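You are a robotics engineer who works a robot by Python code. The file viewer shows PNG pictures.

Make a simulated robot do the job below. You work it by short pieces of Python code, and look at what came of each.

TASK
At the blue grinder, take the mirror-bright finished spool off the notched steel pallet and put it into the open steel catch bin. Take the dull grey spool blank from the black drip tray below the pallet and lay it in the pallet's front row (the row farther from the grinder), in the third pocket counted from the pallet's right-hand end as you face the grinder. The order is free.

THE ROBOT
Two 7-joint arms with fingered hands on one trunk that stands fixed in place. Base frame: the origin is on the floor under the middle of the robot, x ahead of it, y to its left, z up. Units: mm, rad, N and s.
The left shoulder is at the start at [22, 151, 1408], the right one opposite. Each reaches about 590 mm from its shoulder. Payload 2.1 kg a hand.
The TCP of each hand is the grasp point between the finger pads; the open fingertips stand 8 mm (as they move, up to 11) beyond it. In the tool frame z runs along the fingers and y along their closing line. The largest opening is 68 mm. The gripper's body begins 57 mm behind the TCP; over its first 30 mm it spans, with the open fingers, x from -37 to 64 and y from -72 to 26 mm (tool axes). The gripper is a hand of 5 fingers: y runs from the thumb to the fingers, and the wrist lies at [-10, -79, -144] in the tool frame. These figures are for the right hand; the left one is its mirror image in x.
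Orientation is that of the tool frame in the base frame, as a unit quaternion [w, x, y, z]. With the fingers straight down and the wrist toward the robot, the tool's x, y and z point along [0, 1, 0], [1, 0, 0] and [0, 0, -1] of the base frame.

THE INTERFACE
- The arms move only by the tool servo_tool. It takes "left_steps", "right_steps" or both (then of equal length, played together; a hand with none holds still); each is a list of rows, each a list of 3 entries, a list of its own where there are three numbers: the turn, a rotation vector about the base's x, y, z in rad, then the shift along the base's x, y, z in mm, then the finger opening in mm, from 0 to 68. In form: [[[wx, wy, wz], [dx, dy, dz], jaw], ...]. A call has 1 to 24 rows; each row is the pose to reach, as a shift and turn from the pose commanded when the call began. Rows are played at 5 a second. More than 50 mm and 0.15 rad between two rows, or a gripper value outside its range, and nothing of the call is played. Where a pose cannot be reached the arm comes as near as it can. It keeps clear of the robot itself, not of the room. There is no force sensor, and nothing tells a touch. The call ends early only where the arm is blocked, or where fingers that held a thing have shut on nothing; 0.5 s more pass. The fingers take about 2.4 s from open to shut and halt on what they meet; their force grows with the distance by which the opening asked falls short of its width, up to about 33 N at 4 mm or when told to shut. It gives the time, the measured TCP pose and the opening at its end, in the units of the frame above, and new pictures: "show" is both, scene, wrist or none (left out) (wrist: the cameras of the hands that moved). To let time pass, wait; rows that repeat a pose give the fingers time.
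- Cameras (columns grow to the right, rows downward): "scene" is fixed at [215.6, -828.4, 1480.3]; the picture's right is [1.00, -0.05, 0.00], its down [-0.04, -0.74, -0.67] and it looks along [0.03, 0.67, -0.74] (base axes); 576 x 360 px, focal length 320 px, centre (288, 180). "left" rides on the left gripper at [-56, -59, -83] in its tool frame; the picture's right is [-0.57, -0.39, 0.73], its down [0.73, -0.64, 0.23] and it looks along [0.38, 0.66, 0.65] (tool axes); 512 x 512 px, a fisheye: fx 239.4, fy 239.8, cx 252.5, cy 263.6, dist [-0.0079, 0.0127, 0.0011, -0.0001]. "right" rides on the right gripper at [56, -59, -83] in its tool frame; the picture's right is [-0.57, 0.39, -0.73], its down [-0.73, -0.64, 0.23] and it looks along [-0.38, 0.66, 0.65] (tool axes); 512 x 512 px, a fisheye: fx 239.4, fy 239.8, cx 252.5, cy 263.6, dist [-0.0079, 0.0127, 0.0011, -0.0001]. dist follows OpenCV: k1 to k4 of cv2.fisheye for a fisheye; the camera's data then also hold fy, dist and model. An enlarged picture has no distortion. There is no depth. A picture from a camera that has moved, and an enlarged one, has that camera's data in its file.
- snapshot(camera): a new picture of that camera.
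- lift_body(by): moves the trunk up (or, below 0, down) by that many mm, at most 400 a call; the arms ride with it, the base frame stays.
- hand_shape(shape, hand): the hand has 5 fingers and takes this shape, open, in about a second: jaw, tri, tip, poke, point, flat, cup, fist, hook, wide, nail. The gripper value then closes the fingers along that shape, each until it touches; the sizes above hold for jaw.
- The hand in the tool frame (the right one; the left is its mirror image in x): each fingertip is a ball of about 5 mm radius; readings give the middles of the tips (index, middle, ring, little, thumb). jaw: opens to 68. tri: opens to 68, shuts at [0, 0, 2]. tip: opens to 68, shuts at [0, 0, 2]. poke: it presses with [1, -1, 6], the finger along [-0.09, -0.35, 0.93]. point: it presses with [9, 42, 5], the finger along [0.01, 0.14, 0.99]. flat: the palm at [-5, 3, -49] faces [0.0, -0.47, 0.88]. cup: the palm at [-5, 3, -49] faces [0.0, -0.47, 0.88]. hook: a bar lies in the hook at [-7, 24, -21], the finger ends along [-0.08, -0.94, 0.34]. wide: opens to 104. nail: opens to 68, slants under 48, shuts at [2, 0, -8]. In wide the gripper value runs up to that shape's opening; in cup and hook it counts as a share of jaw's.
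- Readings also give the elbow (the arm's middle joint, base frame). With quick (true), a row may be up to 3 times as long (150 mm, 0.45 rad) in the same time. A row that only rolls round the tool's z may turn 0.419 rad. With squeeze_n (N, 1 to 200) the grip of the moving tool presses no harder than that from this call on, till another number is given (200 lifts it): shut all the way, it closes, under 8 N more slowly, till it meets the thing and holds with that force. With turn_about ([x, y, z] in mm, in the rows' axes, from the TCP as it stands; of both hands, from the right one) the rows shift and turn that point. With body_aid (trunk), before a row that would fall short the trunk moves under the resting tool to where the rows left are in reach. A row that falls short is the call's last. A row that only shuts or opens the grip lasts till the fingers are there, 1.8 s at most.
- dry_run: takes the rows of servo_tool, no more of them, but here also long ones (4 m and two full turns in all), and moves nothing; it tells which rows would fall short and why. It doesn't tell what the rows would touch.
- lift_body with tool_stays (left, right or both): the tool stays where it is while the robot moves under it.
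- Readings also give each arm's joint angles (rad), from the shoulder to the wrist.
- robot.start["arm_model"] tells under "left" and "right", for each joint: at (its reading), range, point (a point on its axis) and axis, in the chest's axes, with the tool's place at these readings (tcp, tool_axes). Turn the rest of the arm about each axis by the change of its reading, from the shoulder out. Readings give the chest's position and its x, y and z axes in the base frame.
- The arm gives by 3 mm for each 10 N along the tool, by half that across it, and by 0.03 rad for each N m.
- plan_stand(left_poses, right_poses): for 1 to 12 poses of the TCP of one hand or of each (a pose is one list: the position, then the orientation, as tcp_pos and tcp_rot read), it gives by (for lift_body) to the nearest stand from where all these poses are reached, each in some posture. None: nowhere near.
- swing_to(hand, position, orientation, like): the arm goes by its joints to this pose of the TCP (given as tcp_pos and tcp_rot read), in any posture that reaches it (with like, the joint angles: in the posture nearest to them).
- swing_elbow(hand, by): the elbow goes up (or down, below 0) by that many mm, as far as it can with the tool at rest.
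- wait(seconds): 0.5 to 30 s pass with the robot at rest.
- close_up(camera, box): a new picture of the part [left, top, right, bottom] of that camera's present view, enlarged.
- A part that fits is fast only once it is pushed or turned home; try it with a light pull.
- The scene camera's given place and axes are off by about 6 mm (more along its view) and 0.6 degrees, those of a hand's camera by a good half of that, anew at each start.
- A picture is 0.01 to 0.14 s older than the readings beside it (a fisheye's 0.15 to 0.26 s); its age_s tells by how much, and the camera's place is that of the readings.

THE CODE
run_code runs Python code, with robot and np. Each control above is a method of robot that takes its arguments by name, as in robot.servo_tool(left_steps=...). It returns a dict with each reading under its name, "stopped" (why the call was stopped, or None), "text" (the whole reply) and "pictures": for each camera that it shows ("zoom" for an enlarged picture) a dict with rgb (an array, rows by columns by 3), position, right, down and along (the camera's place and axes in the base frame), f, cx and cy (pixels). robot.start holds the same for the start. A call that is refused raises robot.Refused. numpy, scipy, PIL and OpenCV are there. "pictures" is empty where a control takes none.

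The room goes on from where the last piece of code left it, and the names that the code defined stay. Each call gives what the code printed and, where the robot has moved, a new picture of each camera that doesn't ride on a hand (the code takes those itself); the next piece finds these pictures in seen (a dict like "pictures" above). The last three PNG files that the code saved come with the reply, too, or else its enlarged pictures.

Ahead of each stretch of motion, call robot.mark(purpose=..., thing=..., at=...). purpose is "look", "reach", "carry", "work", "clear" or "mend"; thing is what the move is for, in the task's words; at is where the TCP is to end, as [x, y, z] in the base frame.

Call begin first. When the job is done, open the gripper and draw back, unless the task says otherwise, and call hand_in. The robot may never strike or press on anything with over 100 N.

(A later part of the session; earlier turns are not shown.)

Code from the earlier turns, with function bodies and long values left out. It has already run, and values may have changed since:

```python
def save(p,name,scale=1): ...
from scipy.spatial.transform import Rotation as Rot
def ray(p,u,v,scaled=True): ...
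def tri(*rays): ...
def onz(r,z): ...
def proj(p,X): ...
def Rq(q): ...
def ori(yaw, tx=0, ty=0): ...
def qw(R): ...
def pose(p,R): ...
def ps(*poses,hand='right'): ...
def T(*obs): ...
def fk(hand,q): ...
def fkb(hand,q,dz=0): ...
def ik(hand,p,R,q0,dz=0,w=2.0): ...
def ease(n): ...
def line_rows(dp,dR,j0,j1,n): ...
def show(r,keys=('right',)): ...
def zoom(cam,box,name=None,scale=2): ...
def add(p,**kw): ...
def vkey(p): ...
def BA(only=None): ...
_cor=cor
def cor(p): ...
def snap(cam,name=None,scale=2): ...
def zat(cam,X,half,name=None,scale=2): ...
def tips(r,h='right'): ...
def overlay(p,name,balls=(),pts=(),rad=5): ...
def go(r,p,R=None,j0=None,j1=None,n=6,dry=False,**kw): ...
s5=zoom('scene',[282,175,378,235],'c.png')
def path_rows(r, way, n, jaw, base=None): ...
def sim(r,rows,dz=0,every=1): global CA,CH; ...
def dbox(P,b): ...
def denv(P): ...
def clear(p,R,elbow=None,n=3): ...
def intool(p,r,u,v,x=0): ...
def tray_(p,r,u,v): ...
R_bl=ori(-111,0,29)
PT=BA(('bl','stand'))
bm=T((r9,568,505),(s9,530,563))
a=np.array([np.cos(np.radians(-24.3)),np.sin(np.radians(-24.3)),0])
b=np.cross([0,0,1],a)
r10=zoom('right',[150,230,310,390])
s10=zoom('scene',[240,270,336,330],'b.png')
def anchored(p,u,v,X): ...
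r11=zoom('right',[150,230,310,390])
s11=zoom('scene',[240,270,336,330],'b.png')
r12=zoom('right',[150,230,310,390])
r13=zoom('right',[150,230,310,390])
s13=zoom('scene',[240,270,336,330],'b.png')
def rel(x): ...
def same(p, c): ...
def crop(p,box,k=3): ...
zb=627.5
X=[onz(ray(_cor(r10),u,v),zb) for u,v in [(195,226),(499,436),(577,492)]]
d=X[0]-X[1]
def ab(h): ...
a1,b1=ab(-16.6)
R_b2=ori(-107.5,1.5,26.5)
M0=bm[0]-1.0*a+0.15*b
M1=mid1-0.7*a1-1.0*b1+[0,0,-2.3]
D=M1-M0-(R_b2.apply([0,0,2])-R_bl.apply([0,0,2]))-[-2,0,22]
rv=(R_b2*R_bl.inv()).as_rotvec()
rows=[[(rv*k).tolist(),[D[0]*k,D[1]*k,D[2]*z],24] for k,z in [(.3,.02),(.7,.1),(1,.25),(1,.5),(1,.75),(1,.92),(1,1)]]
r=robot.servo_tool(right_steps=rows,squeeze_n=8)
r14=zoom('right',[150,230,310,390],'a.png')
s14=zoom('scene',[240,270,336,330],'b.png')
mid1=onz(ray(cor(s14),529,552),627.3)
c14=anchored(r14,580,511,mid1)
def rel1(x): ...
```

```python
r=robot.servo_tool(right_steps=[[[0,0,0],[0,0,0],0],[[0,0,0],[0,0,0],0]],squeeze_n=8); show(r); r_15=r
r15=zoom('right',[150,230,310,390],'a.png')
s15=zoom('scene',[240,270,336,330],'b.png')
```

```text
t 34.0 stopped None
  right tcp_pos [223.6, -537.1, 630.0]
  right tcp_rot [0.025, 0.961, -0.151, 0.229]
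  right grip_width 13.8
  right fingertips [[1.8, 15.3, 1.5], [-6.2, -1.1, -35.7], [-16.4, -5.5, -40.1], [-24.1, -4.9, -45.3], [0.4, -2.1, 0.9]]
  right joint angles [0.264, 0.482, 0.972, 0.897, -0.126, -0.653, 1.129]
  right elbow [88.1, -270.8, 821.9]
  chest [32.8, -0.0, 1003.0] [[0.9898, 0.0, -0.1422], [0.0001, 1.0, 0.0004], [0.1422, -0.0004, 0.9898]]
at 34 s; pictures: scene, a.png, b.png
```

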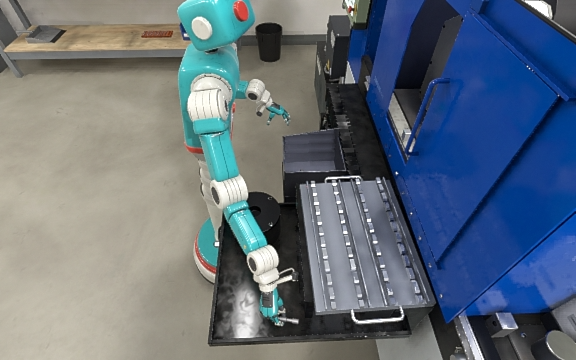

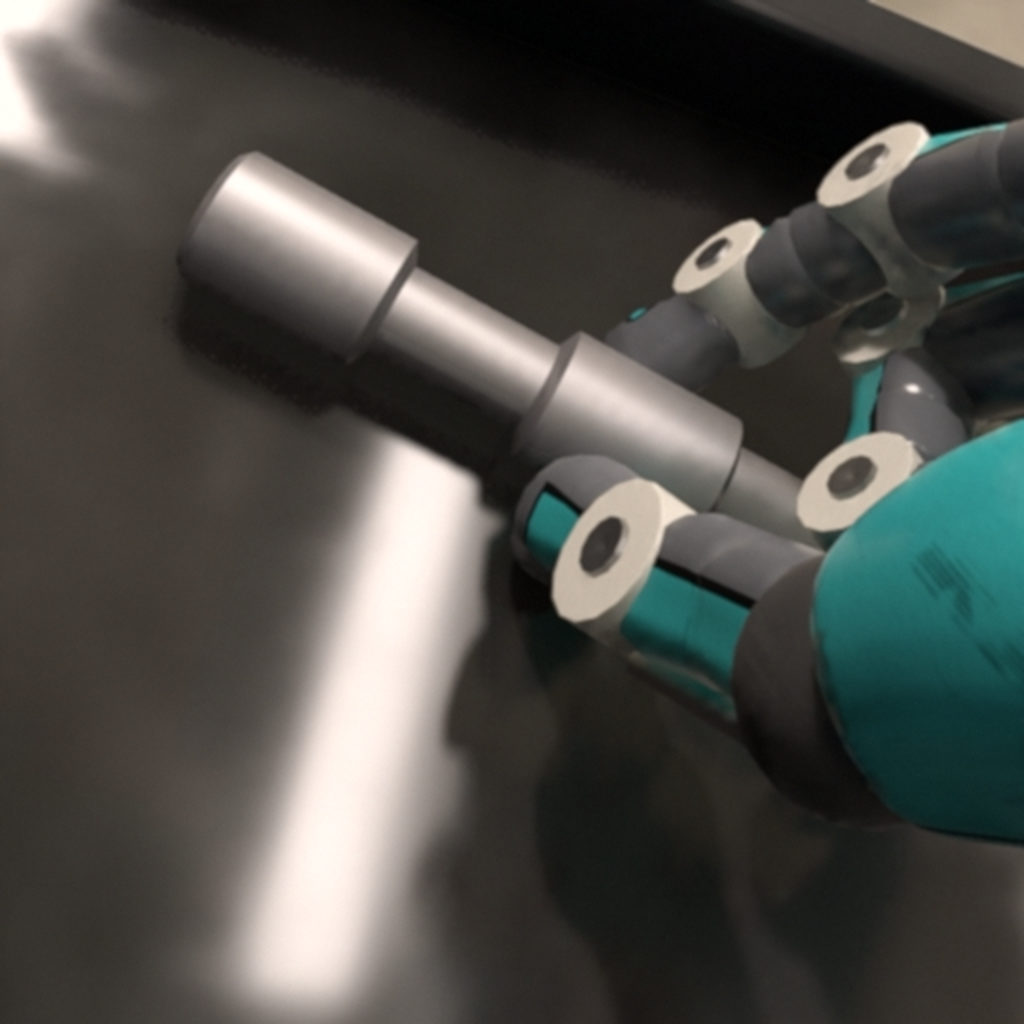

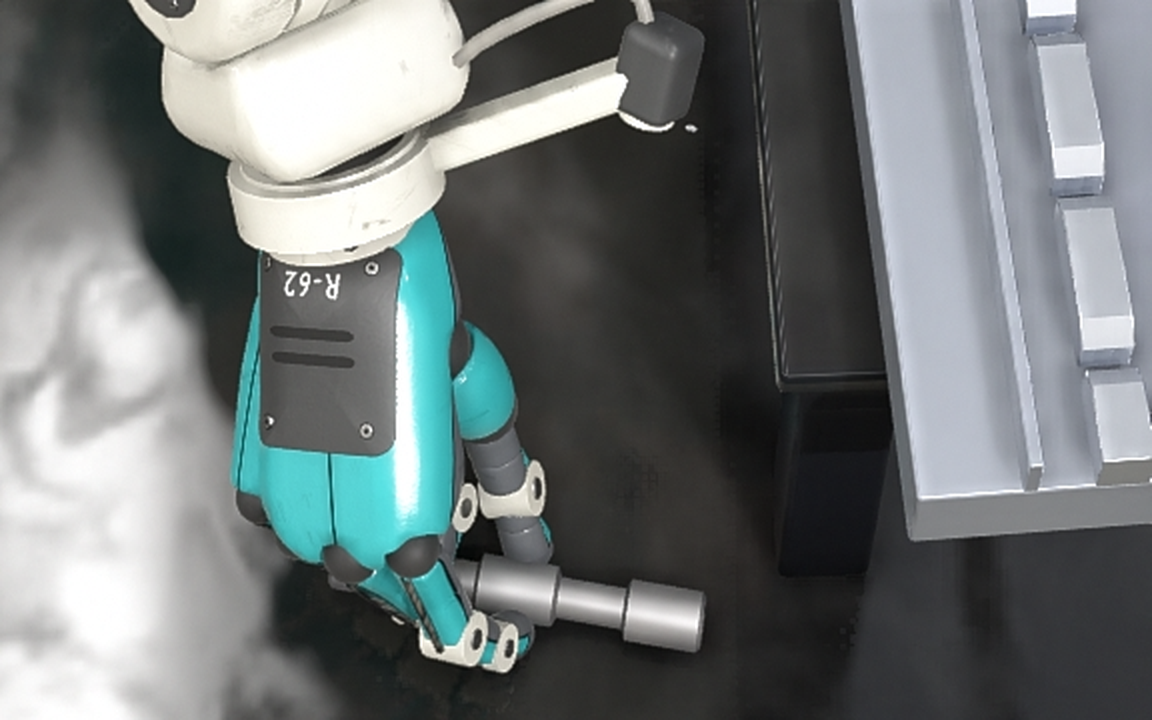

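```python
c15=same(r15,c14)
for k,(u,v,U,V) in dict(IP=(602,546,537,487),DIP=(713,253,508,648),PIP=(867,162,477,637),th=(580,519,528,547),ix=(652,355,513,632),mid=(630,437,517,590),far=(219,211,701,621)).items():
    x,e=tri(ray(c15,u,v),ray(cor(s15),U,V)); print(k,rel1(x),e)
```

```text
IP [-0.4  8.8 14.4] [0.0, 0.0]
DIP [  1.6 -23.1   9.7] [0.0, 0.0]
PIP [ -3.9 -27.4  25.2] [0.1, 0.1]
th [-0.4  0.8  0.4] [0.1, 0.1]
ix [  0.9 -16.9   0.3] [0.0, 0.0]
mid [-0.6 -8.3  0.3] [0.2, 0.2]
far [38.9 -5.1  0.9] [0.2, 0.2]
at 34 s; pictures: none, as the robot has not moved
```

```python
robot.mark(purpose='carry',thing='spool blank to the third front-row pocket from the right',at=[361,-481,780])
rows=[[[0,0,0],[0,0,3],0],[[0,0,0.02],[-4,1,7],0],[[0,0,0.05],[-13,4,11],0],[[0,0,0.08],[-22,8,15],0]]
r=robot.servo_tool(right_steps=rows); show(r); r_16=r
r16=zoom('right',[150,230,310,390],'a.png')
s16=zoom('scene',[230,270,326,330],'b.png')
```

```text
t 35.3 stopped None
  right tcp_pos [203.5, -527.9, 643.6]
  right tcp_rot [0.013, 0.967, -0.114, 0.228]
  right grip_width 11.8
  right fingertips [[-0.3, 14.0, 2.3], [-6.2, -1.8, -36.7], [-17.4, -3.5, -42.3], [-23.8, -3.9, -45.3], [1.6, -3.9, 1.5]]
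  right joint angles [0.094, 0.429, 0.998, 1.145, 0.077, -0.759, 0.993]
  right elbow [57.0, -261.4, 808.0]
  chest [34.4, -0.5, 1003.1] [[0.9898, 0.0002, -0.1426], [0.0, 1.0, 0.001], [0.1426, -0.001, 0.9898]]
at 35 s; pictures: scene, a.png, b.png
```

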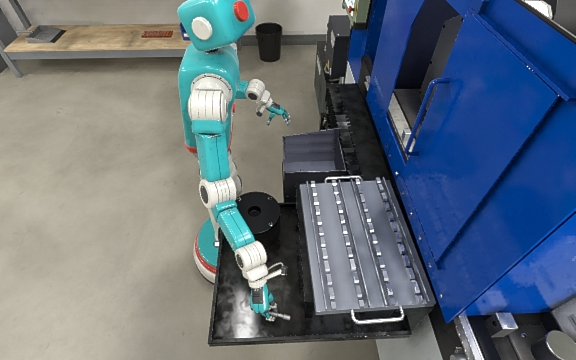

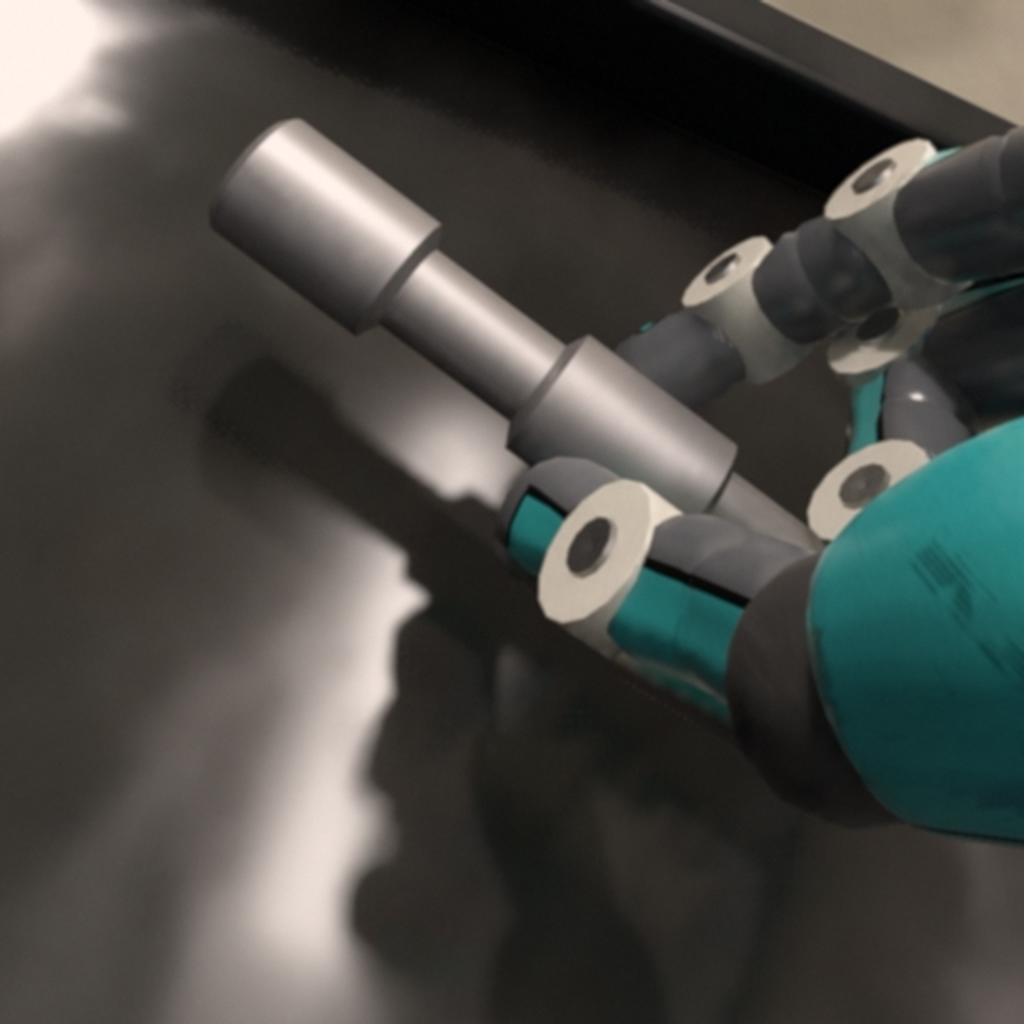

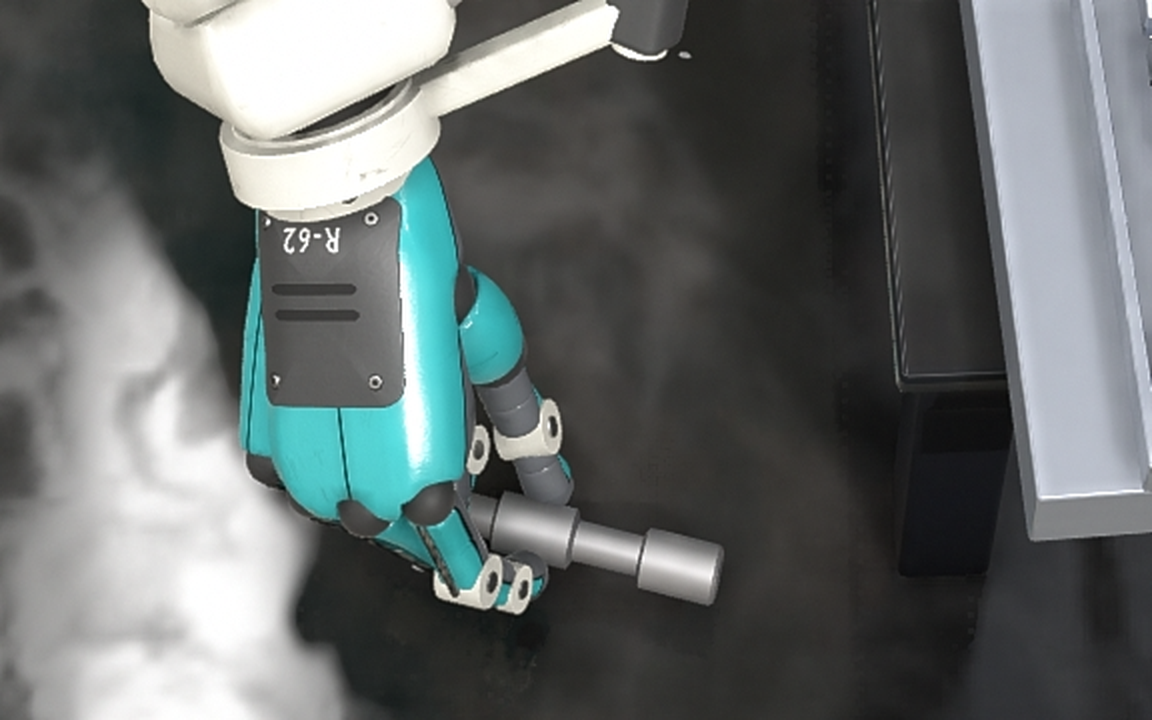

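```python
def grip(rp,sp,r,pts,c=None):
    c=_cor(rp) if c is None else c
    X={k:tri(ray(c,u,v),ray(cor(sp),U,V)) for k,(u,v,U,V) in pts.items()}
    Rt=Rq(r['right_tcp_rot']); m=X['mid'][0]; ax=X['far'][0]-m
    h=np.degrees(np.arctan2(ax[1],ax[0])); a_,b_=ab(h)
    print('mid',m,'heading',h.round(1),'pitch',np.degrees(np.arcsin(ax[2]/np.linalg.norm(ax))).round(1),'len',np.linalg.norm(ax).round(1),'in tool',Rt.inv().apply(m-r['right_tcp_pos']).round(1),Rt.inv().apply(ax/np.linalg.norm(ax)).round(3))
    for k,(x,e) in X.items(): d=x-m; print('  ',k,np.round([d@a_,d@b_,d[2]],1),e)
    return m,ax/np.linalg.norm(ax)
grip(r15,s15,r_15,dict(IP=(602,546,537,487),DIP=(713,253,508,648),PIP=(867,162,477,637),th=(580,519,528,547),ix=(652,355,513,632),mid=(630,437,517,590),far=(219,211,701,621)),c15)
m16,ax16=grip(r16,s16,r_16,dict(IP=(590,547,553,425),DIP=(723,269,523,589),PIP=(874,178,492,581),th=(568,522,548,484),ix=(664,368,526,572),mid=(622,449,534,530),far=(254,172,718,575)))
```

```text
mid [ 222.5 -542.3  627.6] heading -11.9 pitch 0.9 len 39.7 in tool [-0.6  5.3  2.3] [ 0.895 -0.099  0.434]
   IP [ 1.6 17.1 14.1] [0.0, 0.0]
   DIP [  1.  -14.9   9.4] [0.0, 0.0]
   PIP [ -4.8 -18.7  24.9] [0.1, 0.1]
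   th [1.  9.1 0.1] [0.1, 0.1]
   ix [ 0.8 -8.6  0. ] [0.0, 0.0]
   mid [0. 0. 0.] [0.2, 0.2]
   far [39.7  0.   0.6] [0.2, 0.2]
mid [ 201.4 -533.5  640.7] heading -16.3 pitch 1.6 len 40.0 in tool [-1.9  6.   2.1] [0.907 0.055 0.417]
   IP [-0.  16.9 15.3] [0.3, 0.3]
   DIP [  2.  -15.2   9.6] [0.2, 0.2]
   PIP [ -2.8 -20.1  24.9] [0.1, 0.1]
   th [0.7 9.4 1.6] [0.4, 0.4]
   ix [ 0.8 -9.   0.7] [0.3, 0.3]
   mid [0. 0. 0.] [0.2, 0.2]
   far [40.  -0.   1.1] [0.0, 0.0]
at 35 s; pictures: none, as the robot has not moved
```

```python
rows=line_rows([-10,14,8],Rot.from_euler('z',18,degrees=True),0,0,5)
r=robot.servo_tool(right_steps=rows); show(r); r_17=r
r17=zoom('right',[150,230,310,390],'a.png')
s17=zoom('scene',[230,270,326,330],'b.png')
```

```text
t 36.9 stopped None
  right tcp_pos [194.1, -514.9, 651.2]
  right tcp_rot [-0.022, 0.973, 0.042, 0.227]
  right grip_width 10.8
  right fingertips [[-0.3, 14.0, 2.3], [-6.2, -0.8, -38.9], [-16.8, -3.4, -42.9], [-24.4, -2.6, -45.8], [0.0, -5.1, 1.6]]
  right joint angles [-0.152, 0.492, 0.935, 1.223, 0.581, -0.71, 0.634]
  right elbow [12.9, -272.1, 821.3]
  chest [34.1, -0.6, 1003.1] [[0.9898, 0.0001, -0.1423], [0.0, 1.0, 0.0011], [0.1423, -0.0011, 0.9898]]
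at 37 s; pictures: scene, a.png, b.png
```

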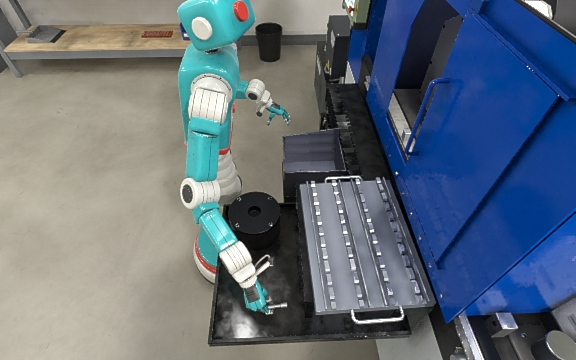

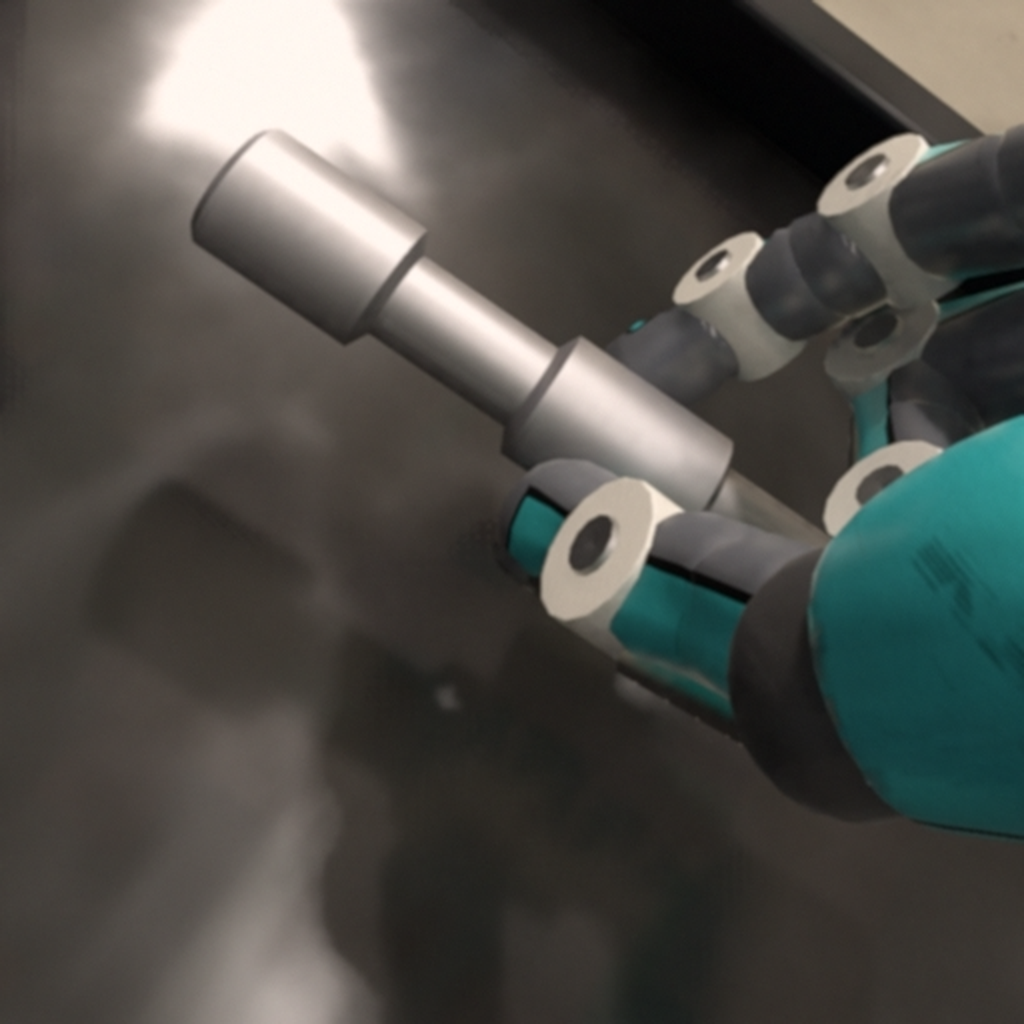

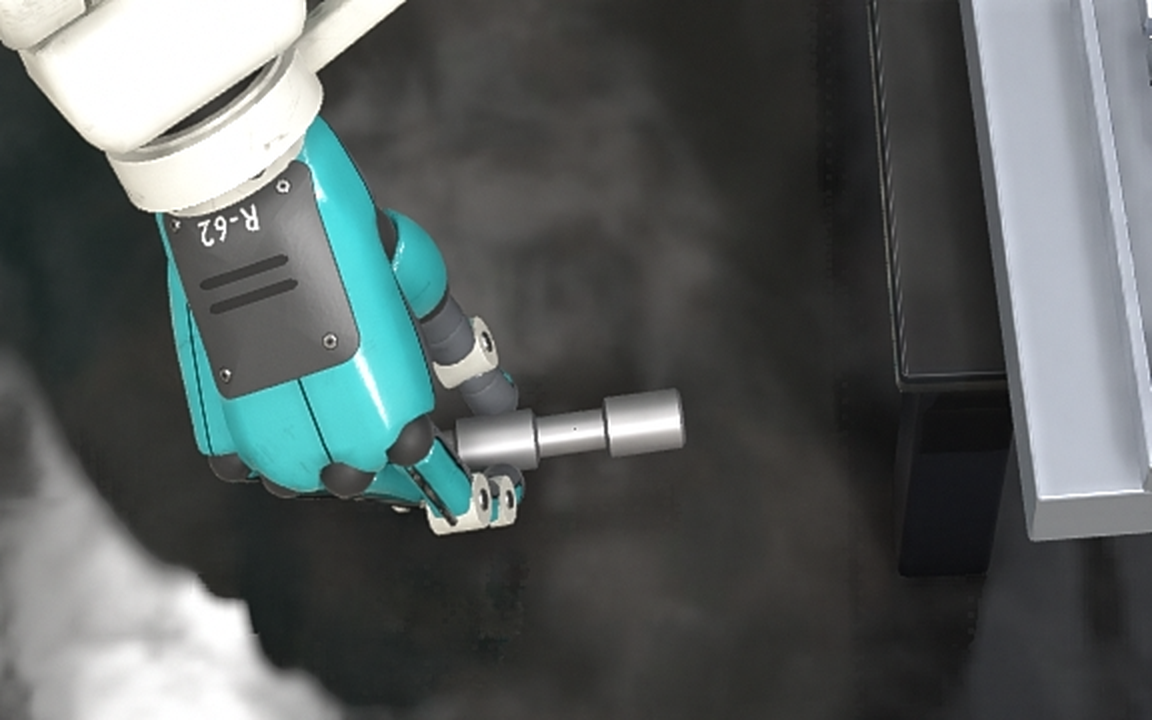

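```python
m17,ax17=grip(r17,s17,r_17,dict(IP=(593,544,486,343),DIP=(714,265,509,499),PIP=(867,173,484,499),th=(570,524,495,398),ix=(655,364,503,483),mid=(617,449,496,442),far=(234,185,680,418)))
PK=np.array([361.9,-486.2,778.0])
Rt=Rq(r['right_tcp_rot']); off=m17-r['right_tcp_pos']
h=np.degrees(np.arctan2(ax17[1],ax17[0])); dR=Rot.from_euler('z',1.85-h,degrees=True); R_pk=dR*Rt
TP=PK-dR.apply(off); print('TCP at pocket',TP)
p0=np.array(r['right_tcp_pos'])
rows=path_rows(r,[(p0+[4,4,70],Rt),(p0+[18,10,135],Rt),([275,-493,813],R_pk),(TP+[-25,-3,30],R_pk),(TP+[0,0,17],R_pk)],13,0)
sim(r,rows)
for w,d,j in rows:
    c=m17+d; print(c.round(),min(denv(c+ax17*s) for s in (-40,-20,0,20,40)),clear(p0+d,Rot.from_rotvec(w)*Rt,n=1))
print(robot.dry_run(right_steps=rows)['text'])
```

```text
mid [ 193.9 -517.8  649.2] heading 4.5 pitch 1.7 len 39.4 in tool [-1.3  2.9  1.5] [0.909 0.012 0.416]
   IP [-0.1 15.8 14.3] [0.6, 0.6]
   DIP [  1.7 -15.5   9.2] [0.4, 0.4]
   PIP [ -3.5 -20.3  24.3] [0.3, 0.3]
   th [0.6 8.9 1.3] [0.3, 0.3]
   ix [ 0.8 -9.   0.7] [0.4, 0.4]
   mid [0. 0. 0.] [0.4, 0.4]
   far [39.4 -0.   1.2] [0.2, 0.2]
TCP at pocket [ 362.23437969 -483.31240754  780.        ]
max step 32.2 0.026
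0 [ 194. -515.  657.] [-0.15  0.51  0.93  1.22  0.58 -0.73  0.64] 0.0 elb [  15. -273.  824.] wr [ 115. -445.  783.] cam [ 203. -446.  771.]
1 [ 195. -514.  674.] [-0.17  0.51  0.96  1.32  0.56 -0.81  0.68] 0.0 elb [   9. -273.  825.] wr [ 115. -445.  800.] cam [ 203. -445.  788.]
2 [ 196. -512.  701.] [-0.21  0.51  1.    1.45  0.55 -0.92  0.74] 0.0 elb [   3. -275.  827.] wr [ 117. -443.  827.] cam [ 205. -444.  815.]
3 [ 199. -510.  729.] [-0.23  0.53  1.03  1.57  0.55 -1.04  0.79] 0.0 elb [  -0. -279.  832.] wr [ 120. -441.  855.] cam [ 207. -442.  843.]
4 [ 204. -508.  760.] [-0.24  0.57  1.07  1.67  0.56 -1.17  0.84] 0.0 elb [  -1. -286.  838.] wr [ 124. -439.  886.] cam [ 212. -440.  874.]
5 [ 211. -505.  785.] [-0.23  0.62  1.08  1.73  0.56 -1.27  0.88] 0.0 elb [   3. -294.  844.] wr [ 132. -436.  911.] cam [ 220. -437.  899.]
6 [ 230. -501.  800.] [-0.18  0.68  1.03  1.75  0.52 -1.34  0.96] 0.0 elb [  14. -302.  848.] wr [ 151. -430.  927.] cam [ 239. -433.  914.]
7 [ 259. -495.  811.] [-0.08  0.75  0.9   1.73  0.45 -1.39  1.08] 0.0 elb [  35. -311.  854.] wr [ 183. -423.  937.] cam [ 271. -427.  925.]
8 [ 288. -491.  813.] [ 0.03  0.8   0.76  1.67  0.4  -1.39  1.15] 0.0 elb [  55. -317.  860.] wr [ 212. -419.  939.] cam [ 300. -423.  927.]
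9 [ 317. -488.  812.] [ 0.17  0.83  0.61  1.57  0.35 -1.37  1.19] 0.0 elb [  77. -320.  865.] wr [ 240. -416.  938.] cam [ 328. -421.  926.]
10 [ 342. -486.  809.] [ 0.32  0.84  0.46  1.46  0.31 -1.34  1.22] 0.0 elb [  99. -319.  870.] wr [ 266. -413.  935.] cam [ 354. -418.  923.]
11 [ 357. -484.  800.] [ 0.4   0.82  0.38  1.38  0.27 -1.3   1.23] 0.0 elb [ 111. -315.  871.] wr [ 281. -411.  927.] cam [ 369. -416.  914.]
12 [ 362. -483.  797.] [ 0.43  0.82  0.36  1.35  0.26 -1.28  1.23] 0.0 elb [ 115. -314.  871.] wr [ 286. -410.  923.] cam [ 374. -415.  911.]
[ 194. -518.  655.] (np.float64(40.59168385504713), 'leg') [(41, 'pip_m', 'rim-y')]
[ 194. -517.  672.] (np.float64(40.21931951869417), 'leg') [(54, 'pip_m', 'rim-y')]
[ 196. -515.  699.] (np.float64(38.82897987753833), 'leg') [(70, 'pip_i', 'stand')]
[ 199. -513.  727.] (np.float64(33.45529531353773), 'stand') [(68, 'pip_i', 'stand')]
[ 203. -511.  758.] (np.float64(33.05890981375154), 'stand') [(73, 'pip_i', 'stand')]
[ 211. -508.  783.] (np.float64(40.86125574690759), 'pallet') [(80, 'pip_i', 'pallet')]
[ 229. -504.  798.] (np.float64(40.150537672428165), 'pallet') [(76, 'pip_i', 'pallet')]
[ 259. -498.  809.] (np.float64(33.234095702715216), 'racks') [(64, 'th1', 'pallet')]
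[ 288. -494.  811.] (np.float64(32.57271261594551), 'racks') [(50, 'th1', 'racks')]
[ 316. -491.  810.] (np.float64(30.695657914934714), 'racks') [(36, 'pip_r', 'racks')]
[ 342. -489.  807.] (np.float64(27.217781824595363), 'racks') [(29, 'pip_r', 'racks')]
[ 357. -487.  798.] (np.float64(18.173778769189198), 'racks') [(21, 'pip_r', 'racks')]
[ 362. -486.  795.] (np.float64(14.782971788034729), 'racks') [(17, 'pip_r', 'racks')]
every row is in reach
right fingertips at the last pose, as now bent (base frame): [[362.0, -497.0, 794.0], [338.0, -483.0, 828.0], [326.0, -482.0, 827.0], [319.0, -482.0, 827.0], [362.0, -478.0, 794.0]]
at 37 s; pictures: scene
```

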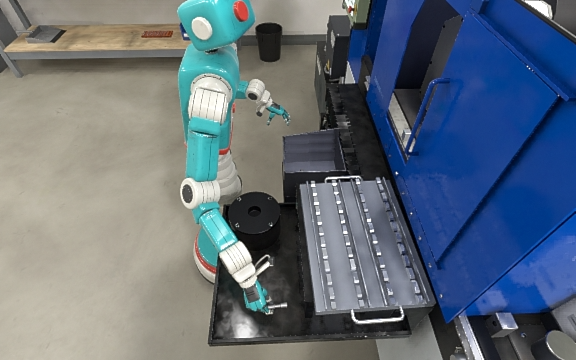

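```python
rows=path_rows(r,[(p0+[6,6,70],Rt),(p0+[24,14,130],Rt),([278,-490,809],R_pk),(TP+[-25,-1,25],R_pk),(TP+[0,0,13],R_pk)],14,0)
robot.mark(purpose='carry',thing='spool blank to the third front-row pocket from the right',at=TP.round(1).tolist())
r=robot.servo_tool(right_steps=rows); show(r); r_18=r
r18=zoom('right',[150,230,310,390],'a.png')
s18=zoom('scene',[295,250,391,310],'b.png')
w18=snap('right'); overlay(w18,'c.png',[],[PT[k] for k in PT if k[1:2]=='T'])
```

```text
max step 27.4 0.022
t 40.1 stopped None
  right tcp_pos [361.7, -483.0, 793.0]
  right tcp_rot [-0.017, 0.973, 0.016, 0.228]
  right grip_width 8.8
  right fingertips [[-0.8, 14.1, 3.4], [-6.0, -1.8, -37.5], [-16.3, -2.5, -40.5], [-23.4, -5.1, -45.3], [0.2, -4.0, 2.6]]
  right joint angles [0.396, 0.815, 0.367, 1.382, 0.26, -1.285, 1.26]
  right elbow [109.7, -314.2, 867.6]
  chest [35.0, -1.2, 1002.9] [[0.9897, 0.0002, -0.1432], [0.0, 1.0, 0.0012], [0.1432, -0.0012, 0.9897]]
at 40 s; pictures: scene, a.png, b.png, c.png
```

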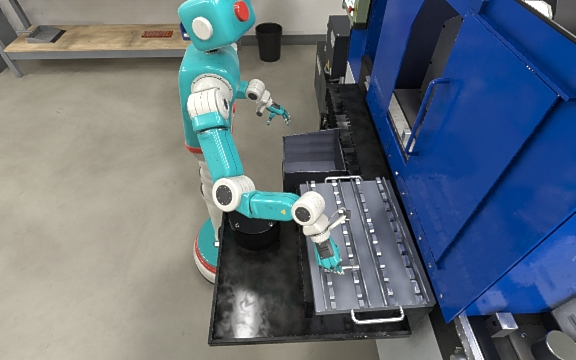

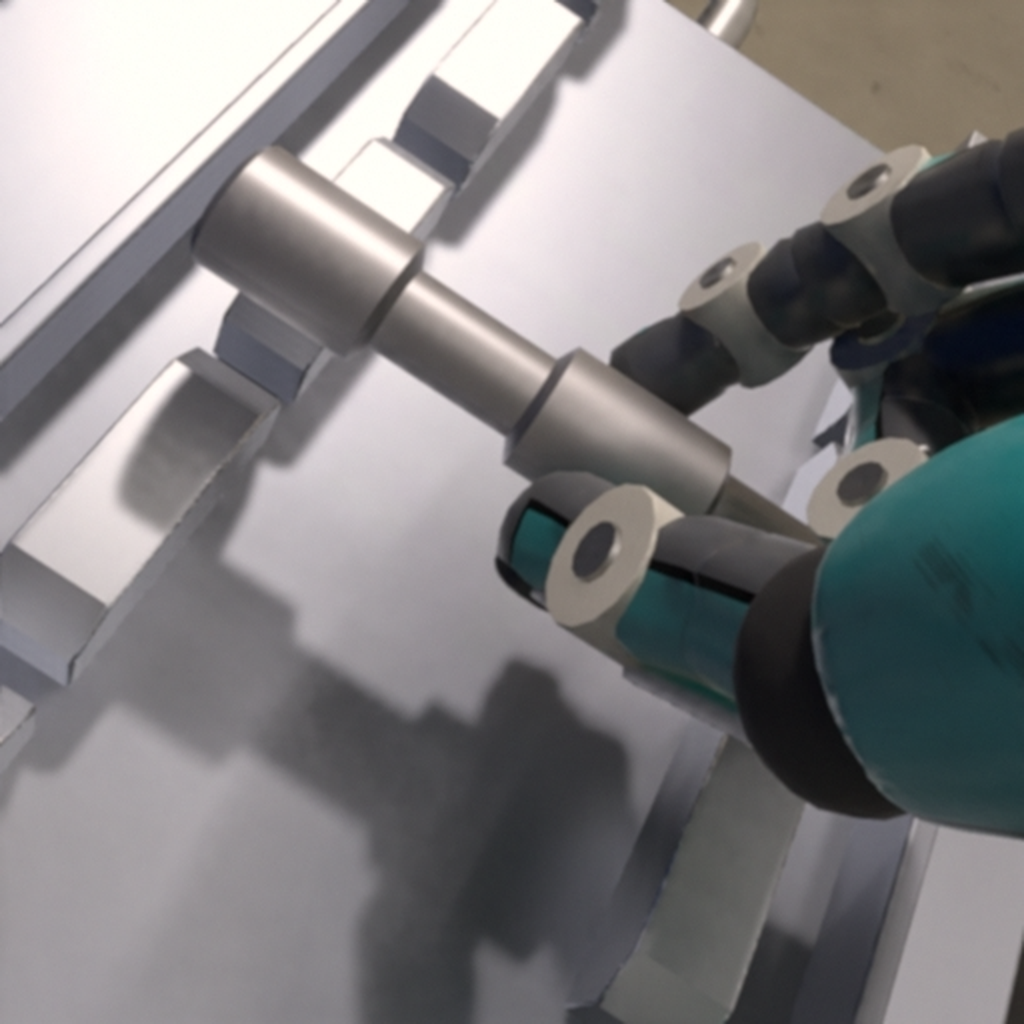

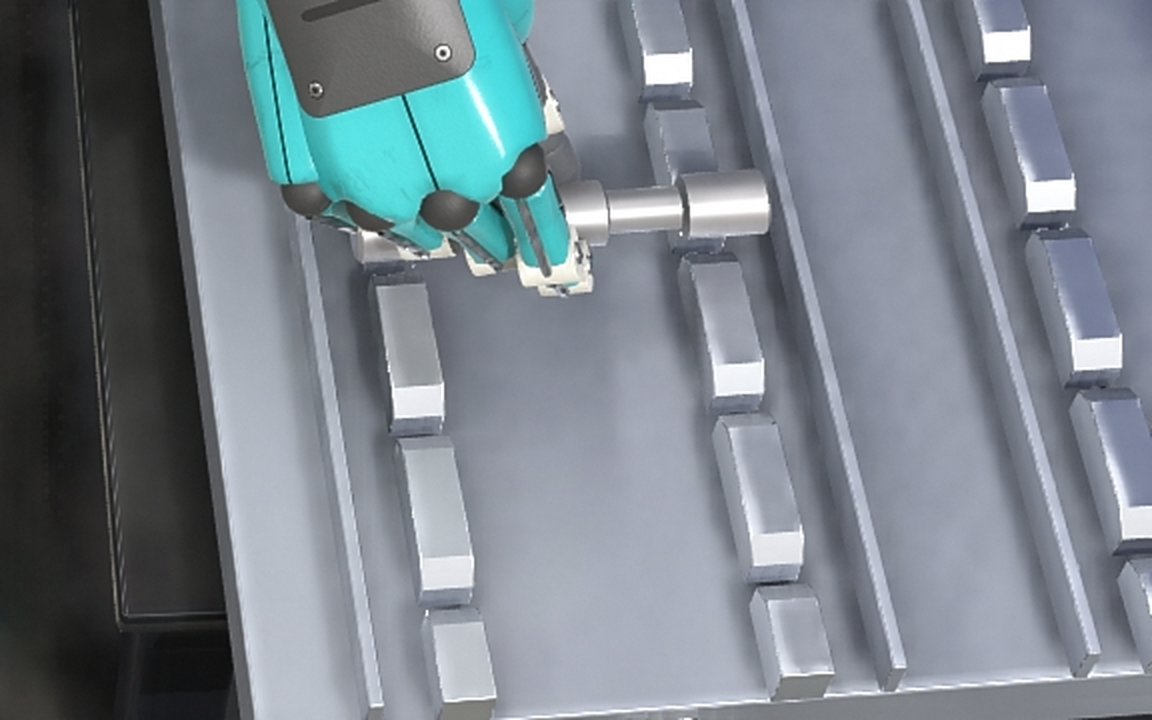

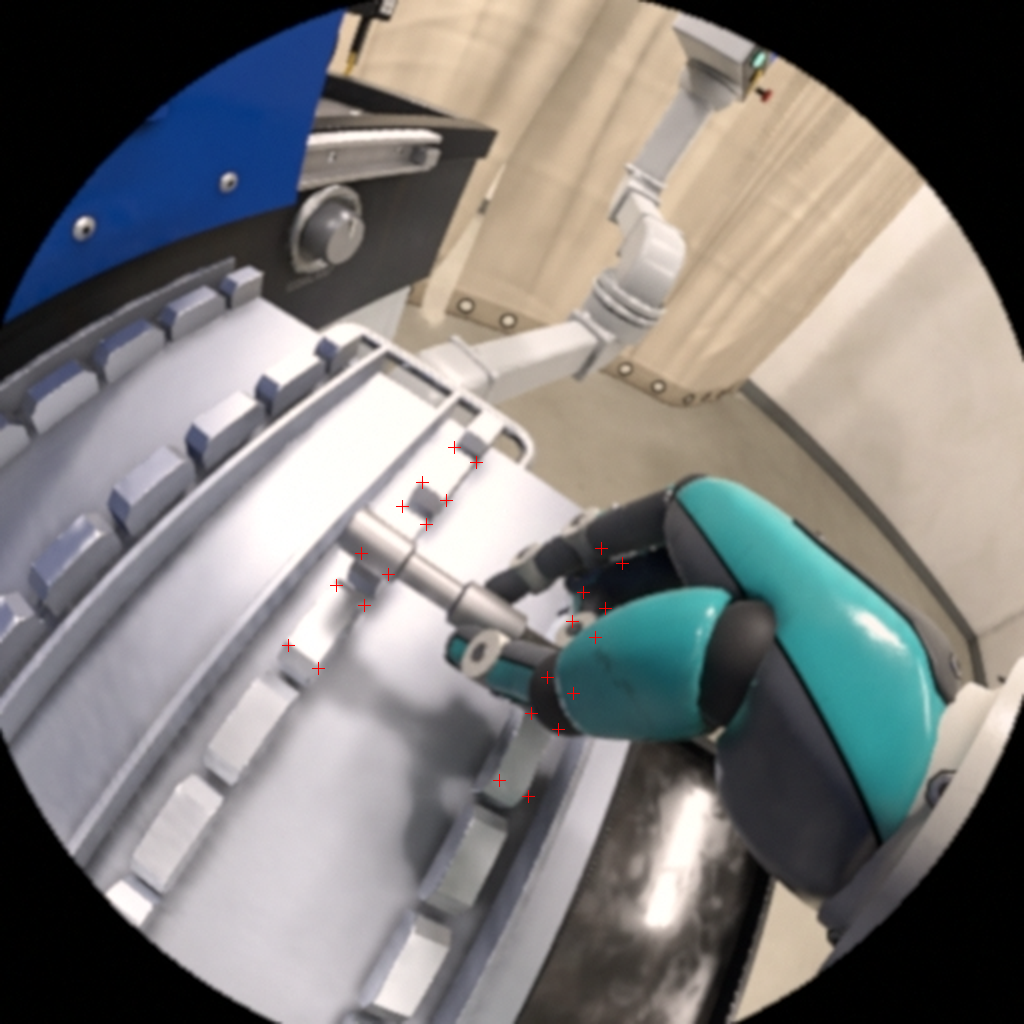

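```python
add(r18,fT2a=(433,73),fT2b=(500,119),fT4a=(11,541),fT4b=(109,606),fT4d=(178,359),fT4c=(262,412))
PT=BA(('fin',))
m18,ax18=grip(r18,s18,r_18,dict(mid=(617,459,566,215),far=(234,201,765,201),sh1=(382,298,684,207),sh2=(543,407,604,213)),cor(r18))
near=np.mean([PT[k] for k in ['nT3a','nT3b','nT4c','nT4d']],0); far=np.mean([PT[k] for k in ['fT3a','fT3b','fT4c','fT4d']],0)
PK=(near+far)/2; PK[2]=PT['fin_mid'][2]; print(PK, PK-m18)
print('near end in scene',proj(cor(s18),m18-39.7*ax18))
```

```text
scene [-2.2 -1.7 -7.7] [4.  0.7 5.4]
left [-3.2 -2.7  0.7] [-0.1 -0.9  7.6]
right [ 4.9  3.  -1. ] [-0.8 -1.5  3.5]
cost 71.4 known res [1.  0.7 1.2 0.2 0.8 0.5 0.6 0.3 1.1]
fin_mid [ 359.6 -320.9  777.8] [0.4 0.6 0.9 0.1 0.1 0.1]
fin_near [ 320.  -321.8  778.6] [0.9 0.5 0.3 0.2]
fin_far [ 399.1 -319.6  778. ] [1.  0.3 0.4 0.3 0.1 0.2]
pocket3 [ 331.  -487.3  774.5] [ 393.1 -485.2  774.9] [ 362.1 -486.3  774.7] 1.9
mid [ 361.3 -487.9  790.9] heading 1.6 pitch -0.6 len 39.4 in tool [-1.4  4.9  1.5] [0.891 0.011 0.453]
   mid [0. 0. 0.] [1.2, 1.2]
   far [39.4  0.  -0.4] [0.7, 0.7]
   sh1 [23.9 -0.2 -0.3] [0.3, 0.3]
   sh2 [ 7.6 -0.2 -0.1] [1.0, 1.0]
[ 362.08725512 -486.25571556  777.77881017] [  0.78725512   1.64428444 -13.12118983]
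near end in scene [355.86017088 225.6474237 ]
at 40 s; pictures: none, as the robot has not moved
```

```python
r=robot.servo_tool(right_steps=[[[0,0,0],[0.4,0.9,-4],0],[[0,0,0],[0.7,1.5,-9],0],[[0,0,0],[0.7,1.6,-12],0],[[0,0,0],[0.7,1.6,-13.1],0]]); show(r); r_19=r
r19=zoom('right',[150,230,310,390]); overlay(r19,'a.png',[],[PK,PK+39.5*ab(1.9)[0]]+[PT[k] for k in ('fT4a','fT4b','fT2a','fT2b')])
s19=zoom('scene',[295,250,391,310]); overlay(s19,'b.png',[],[PK,PK+39.5*ab(1.9)[0],PK-39.5*ab(1.9)[0]])
```

```text
t 41.2 stopped None
  right tcp_pos [361.1, -480.5, 779.1]
  right tcp_rot [-0.017, 0.973, 0.017, 0.228]
  right grip_width 9.5
  right fingertips [[-0.7, 15.5, 2.6], [-6.0, -1.8, -37.5], [-16.3, -2.5, -40.5], [-23.4, -5.1, -45.3], [0.2, -4.0, 2.6]]
  right joint angles [0.377, 0.789, 0.363, 1.365, 0.241, -1.243, 1.271]
  right elbow [107.0, -312.9, 861.9]
  chest [34.8, -1.1, 1003.0] [[0.9897, 0.0001, -0.143], [0.0, 1.0, 0.0011], [0.143, -0.0011, 0.9897]]
at 41 s; pictures: scene, a.png, b.png
```

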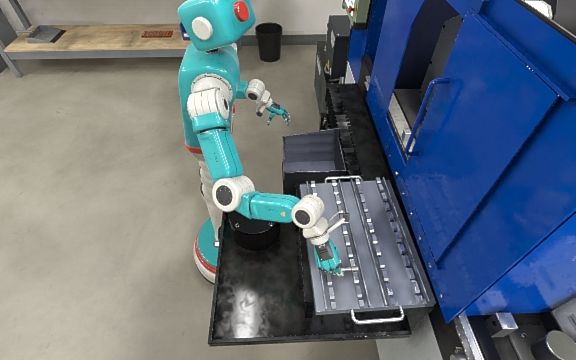

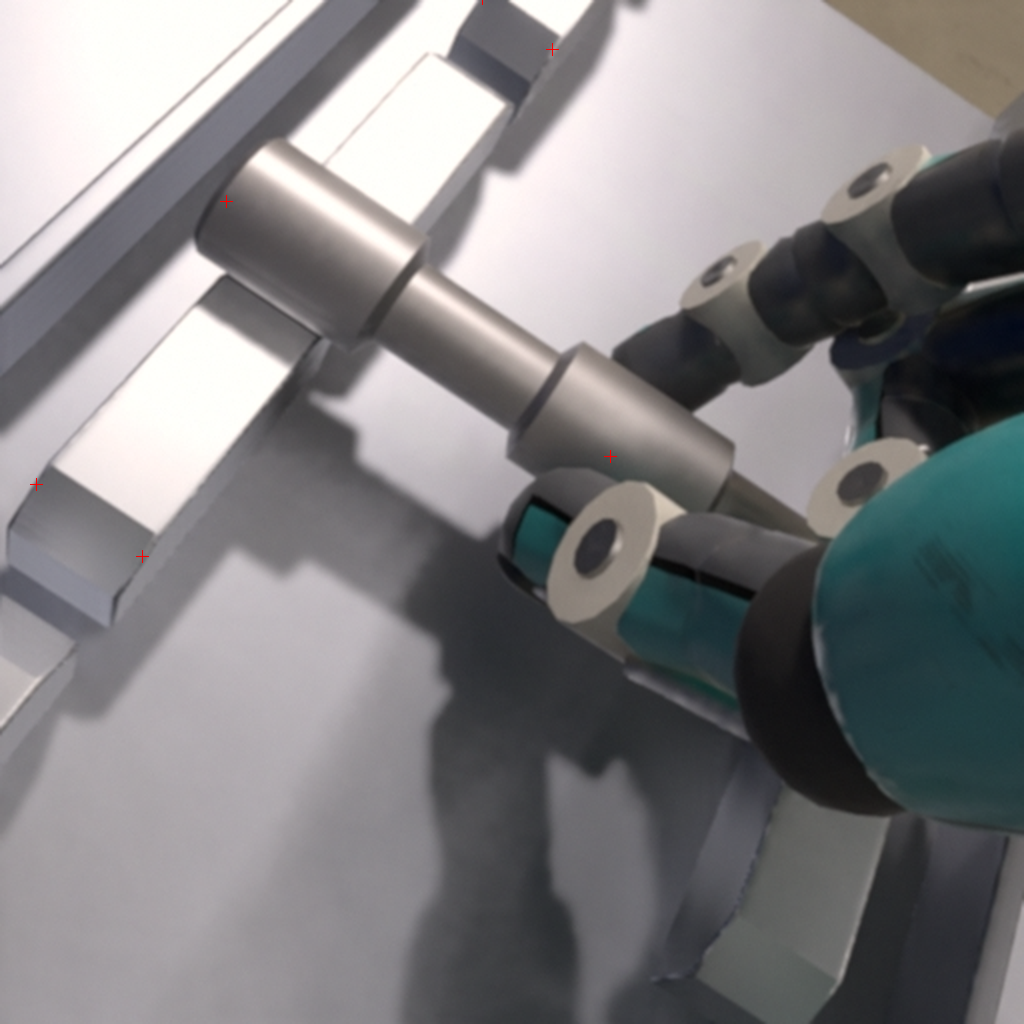

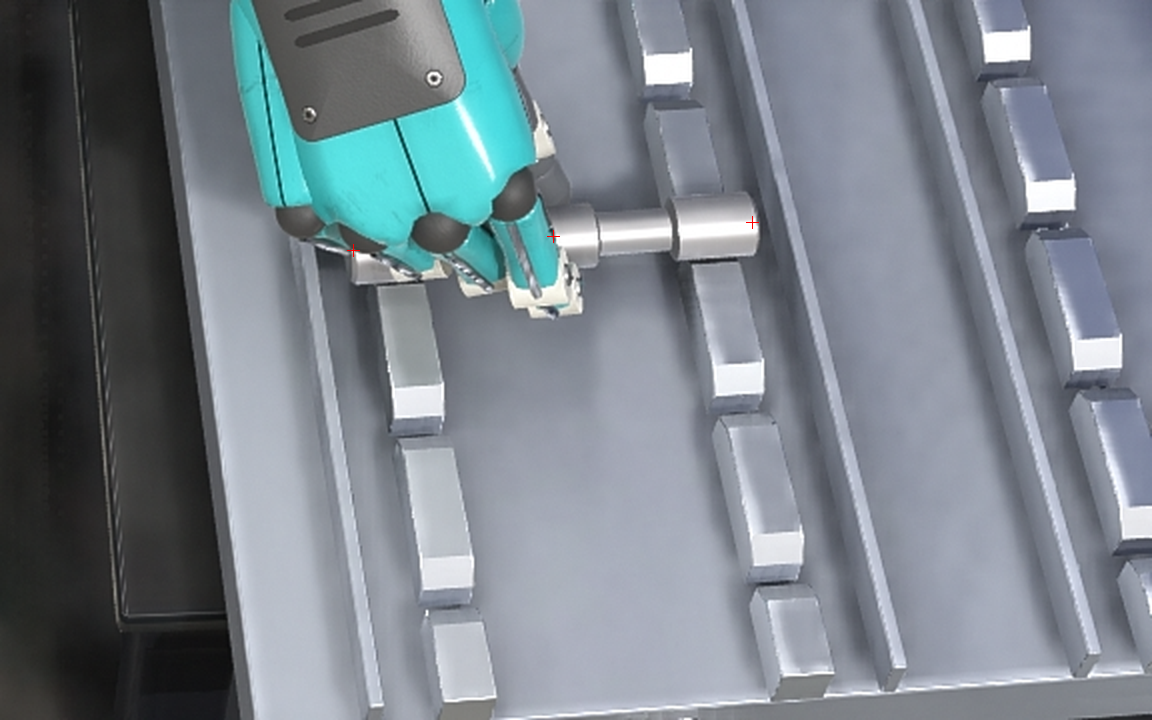

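```python
robot.mark(purpose='clear',thing='spool blank',at=[270,-450,880])
r=robot.servo_tool(right_steps=[[[0,0,0],[0,0,0],38]]); show(r); r_20=r
r20=zoom('right',[150,230,310,390],'a.png')
s20=zoom('scene',[295,250,391,310]); overlay(s20,'b.png',[],[PK,PK+39.5*ab(1.9)[0],PK-39.5*ab(1.9)[0]])
```

```text
t 42.5 stopped None
  right tcp_pos [361.3, -480.2, 778.7]
  right tcp_rot [-0.017, 0.973, 0.017, 0.228]
  right grip_width 38.6
  right fingertips [[-0.1, 22.9, 2.4], [-5.7, -2.2, -31.5], [-16.9, -5.0, -37.0], [-24.1, -5.8, -41.5], [0.7, -23.5, 1.4]]
  right joint angles [0.377, 0.789, 0.363, 1.365, 0.241, -1.241, 1.271]
  right elbow [107.0, -312.9, 861.9]
  chest [34.9, -1.1, 1002.9] [[0.9897, 0.0002, -0.1431], [0.0, 1.0, 0.0011], [0.1431, -0.0011, 0.9897]]
at 43 s; pictures: scene, a.png, b.png
```

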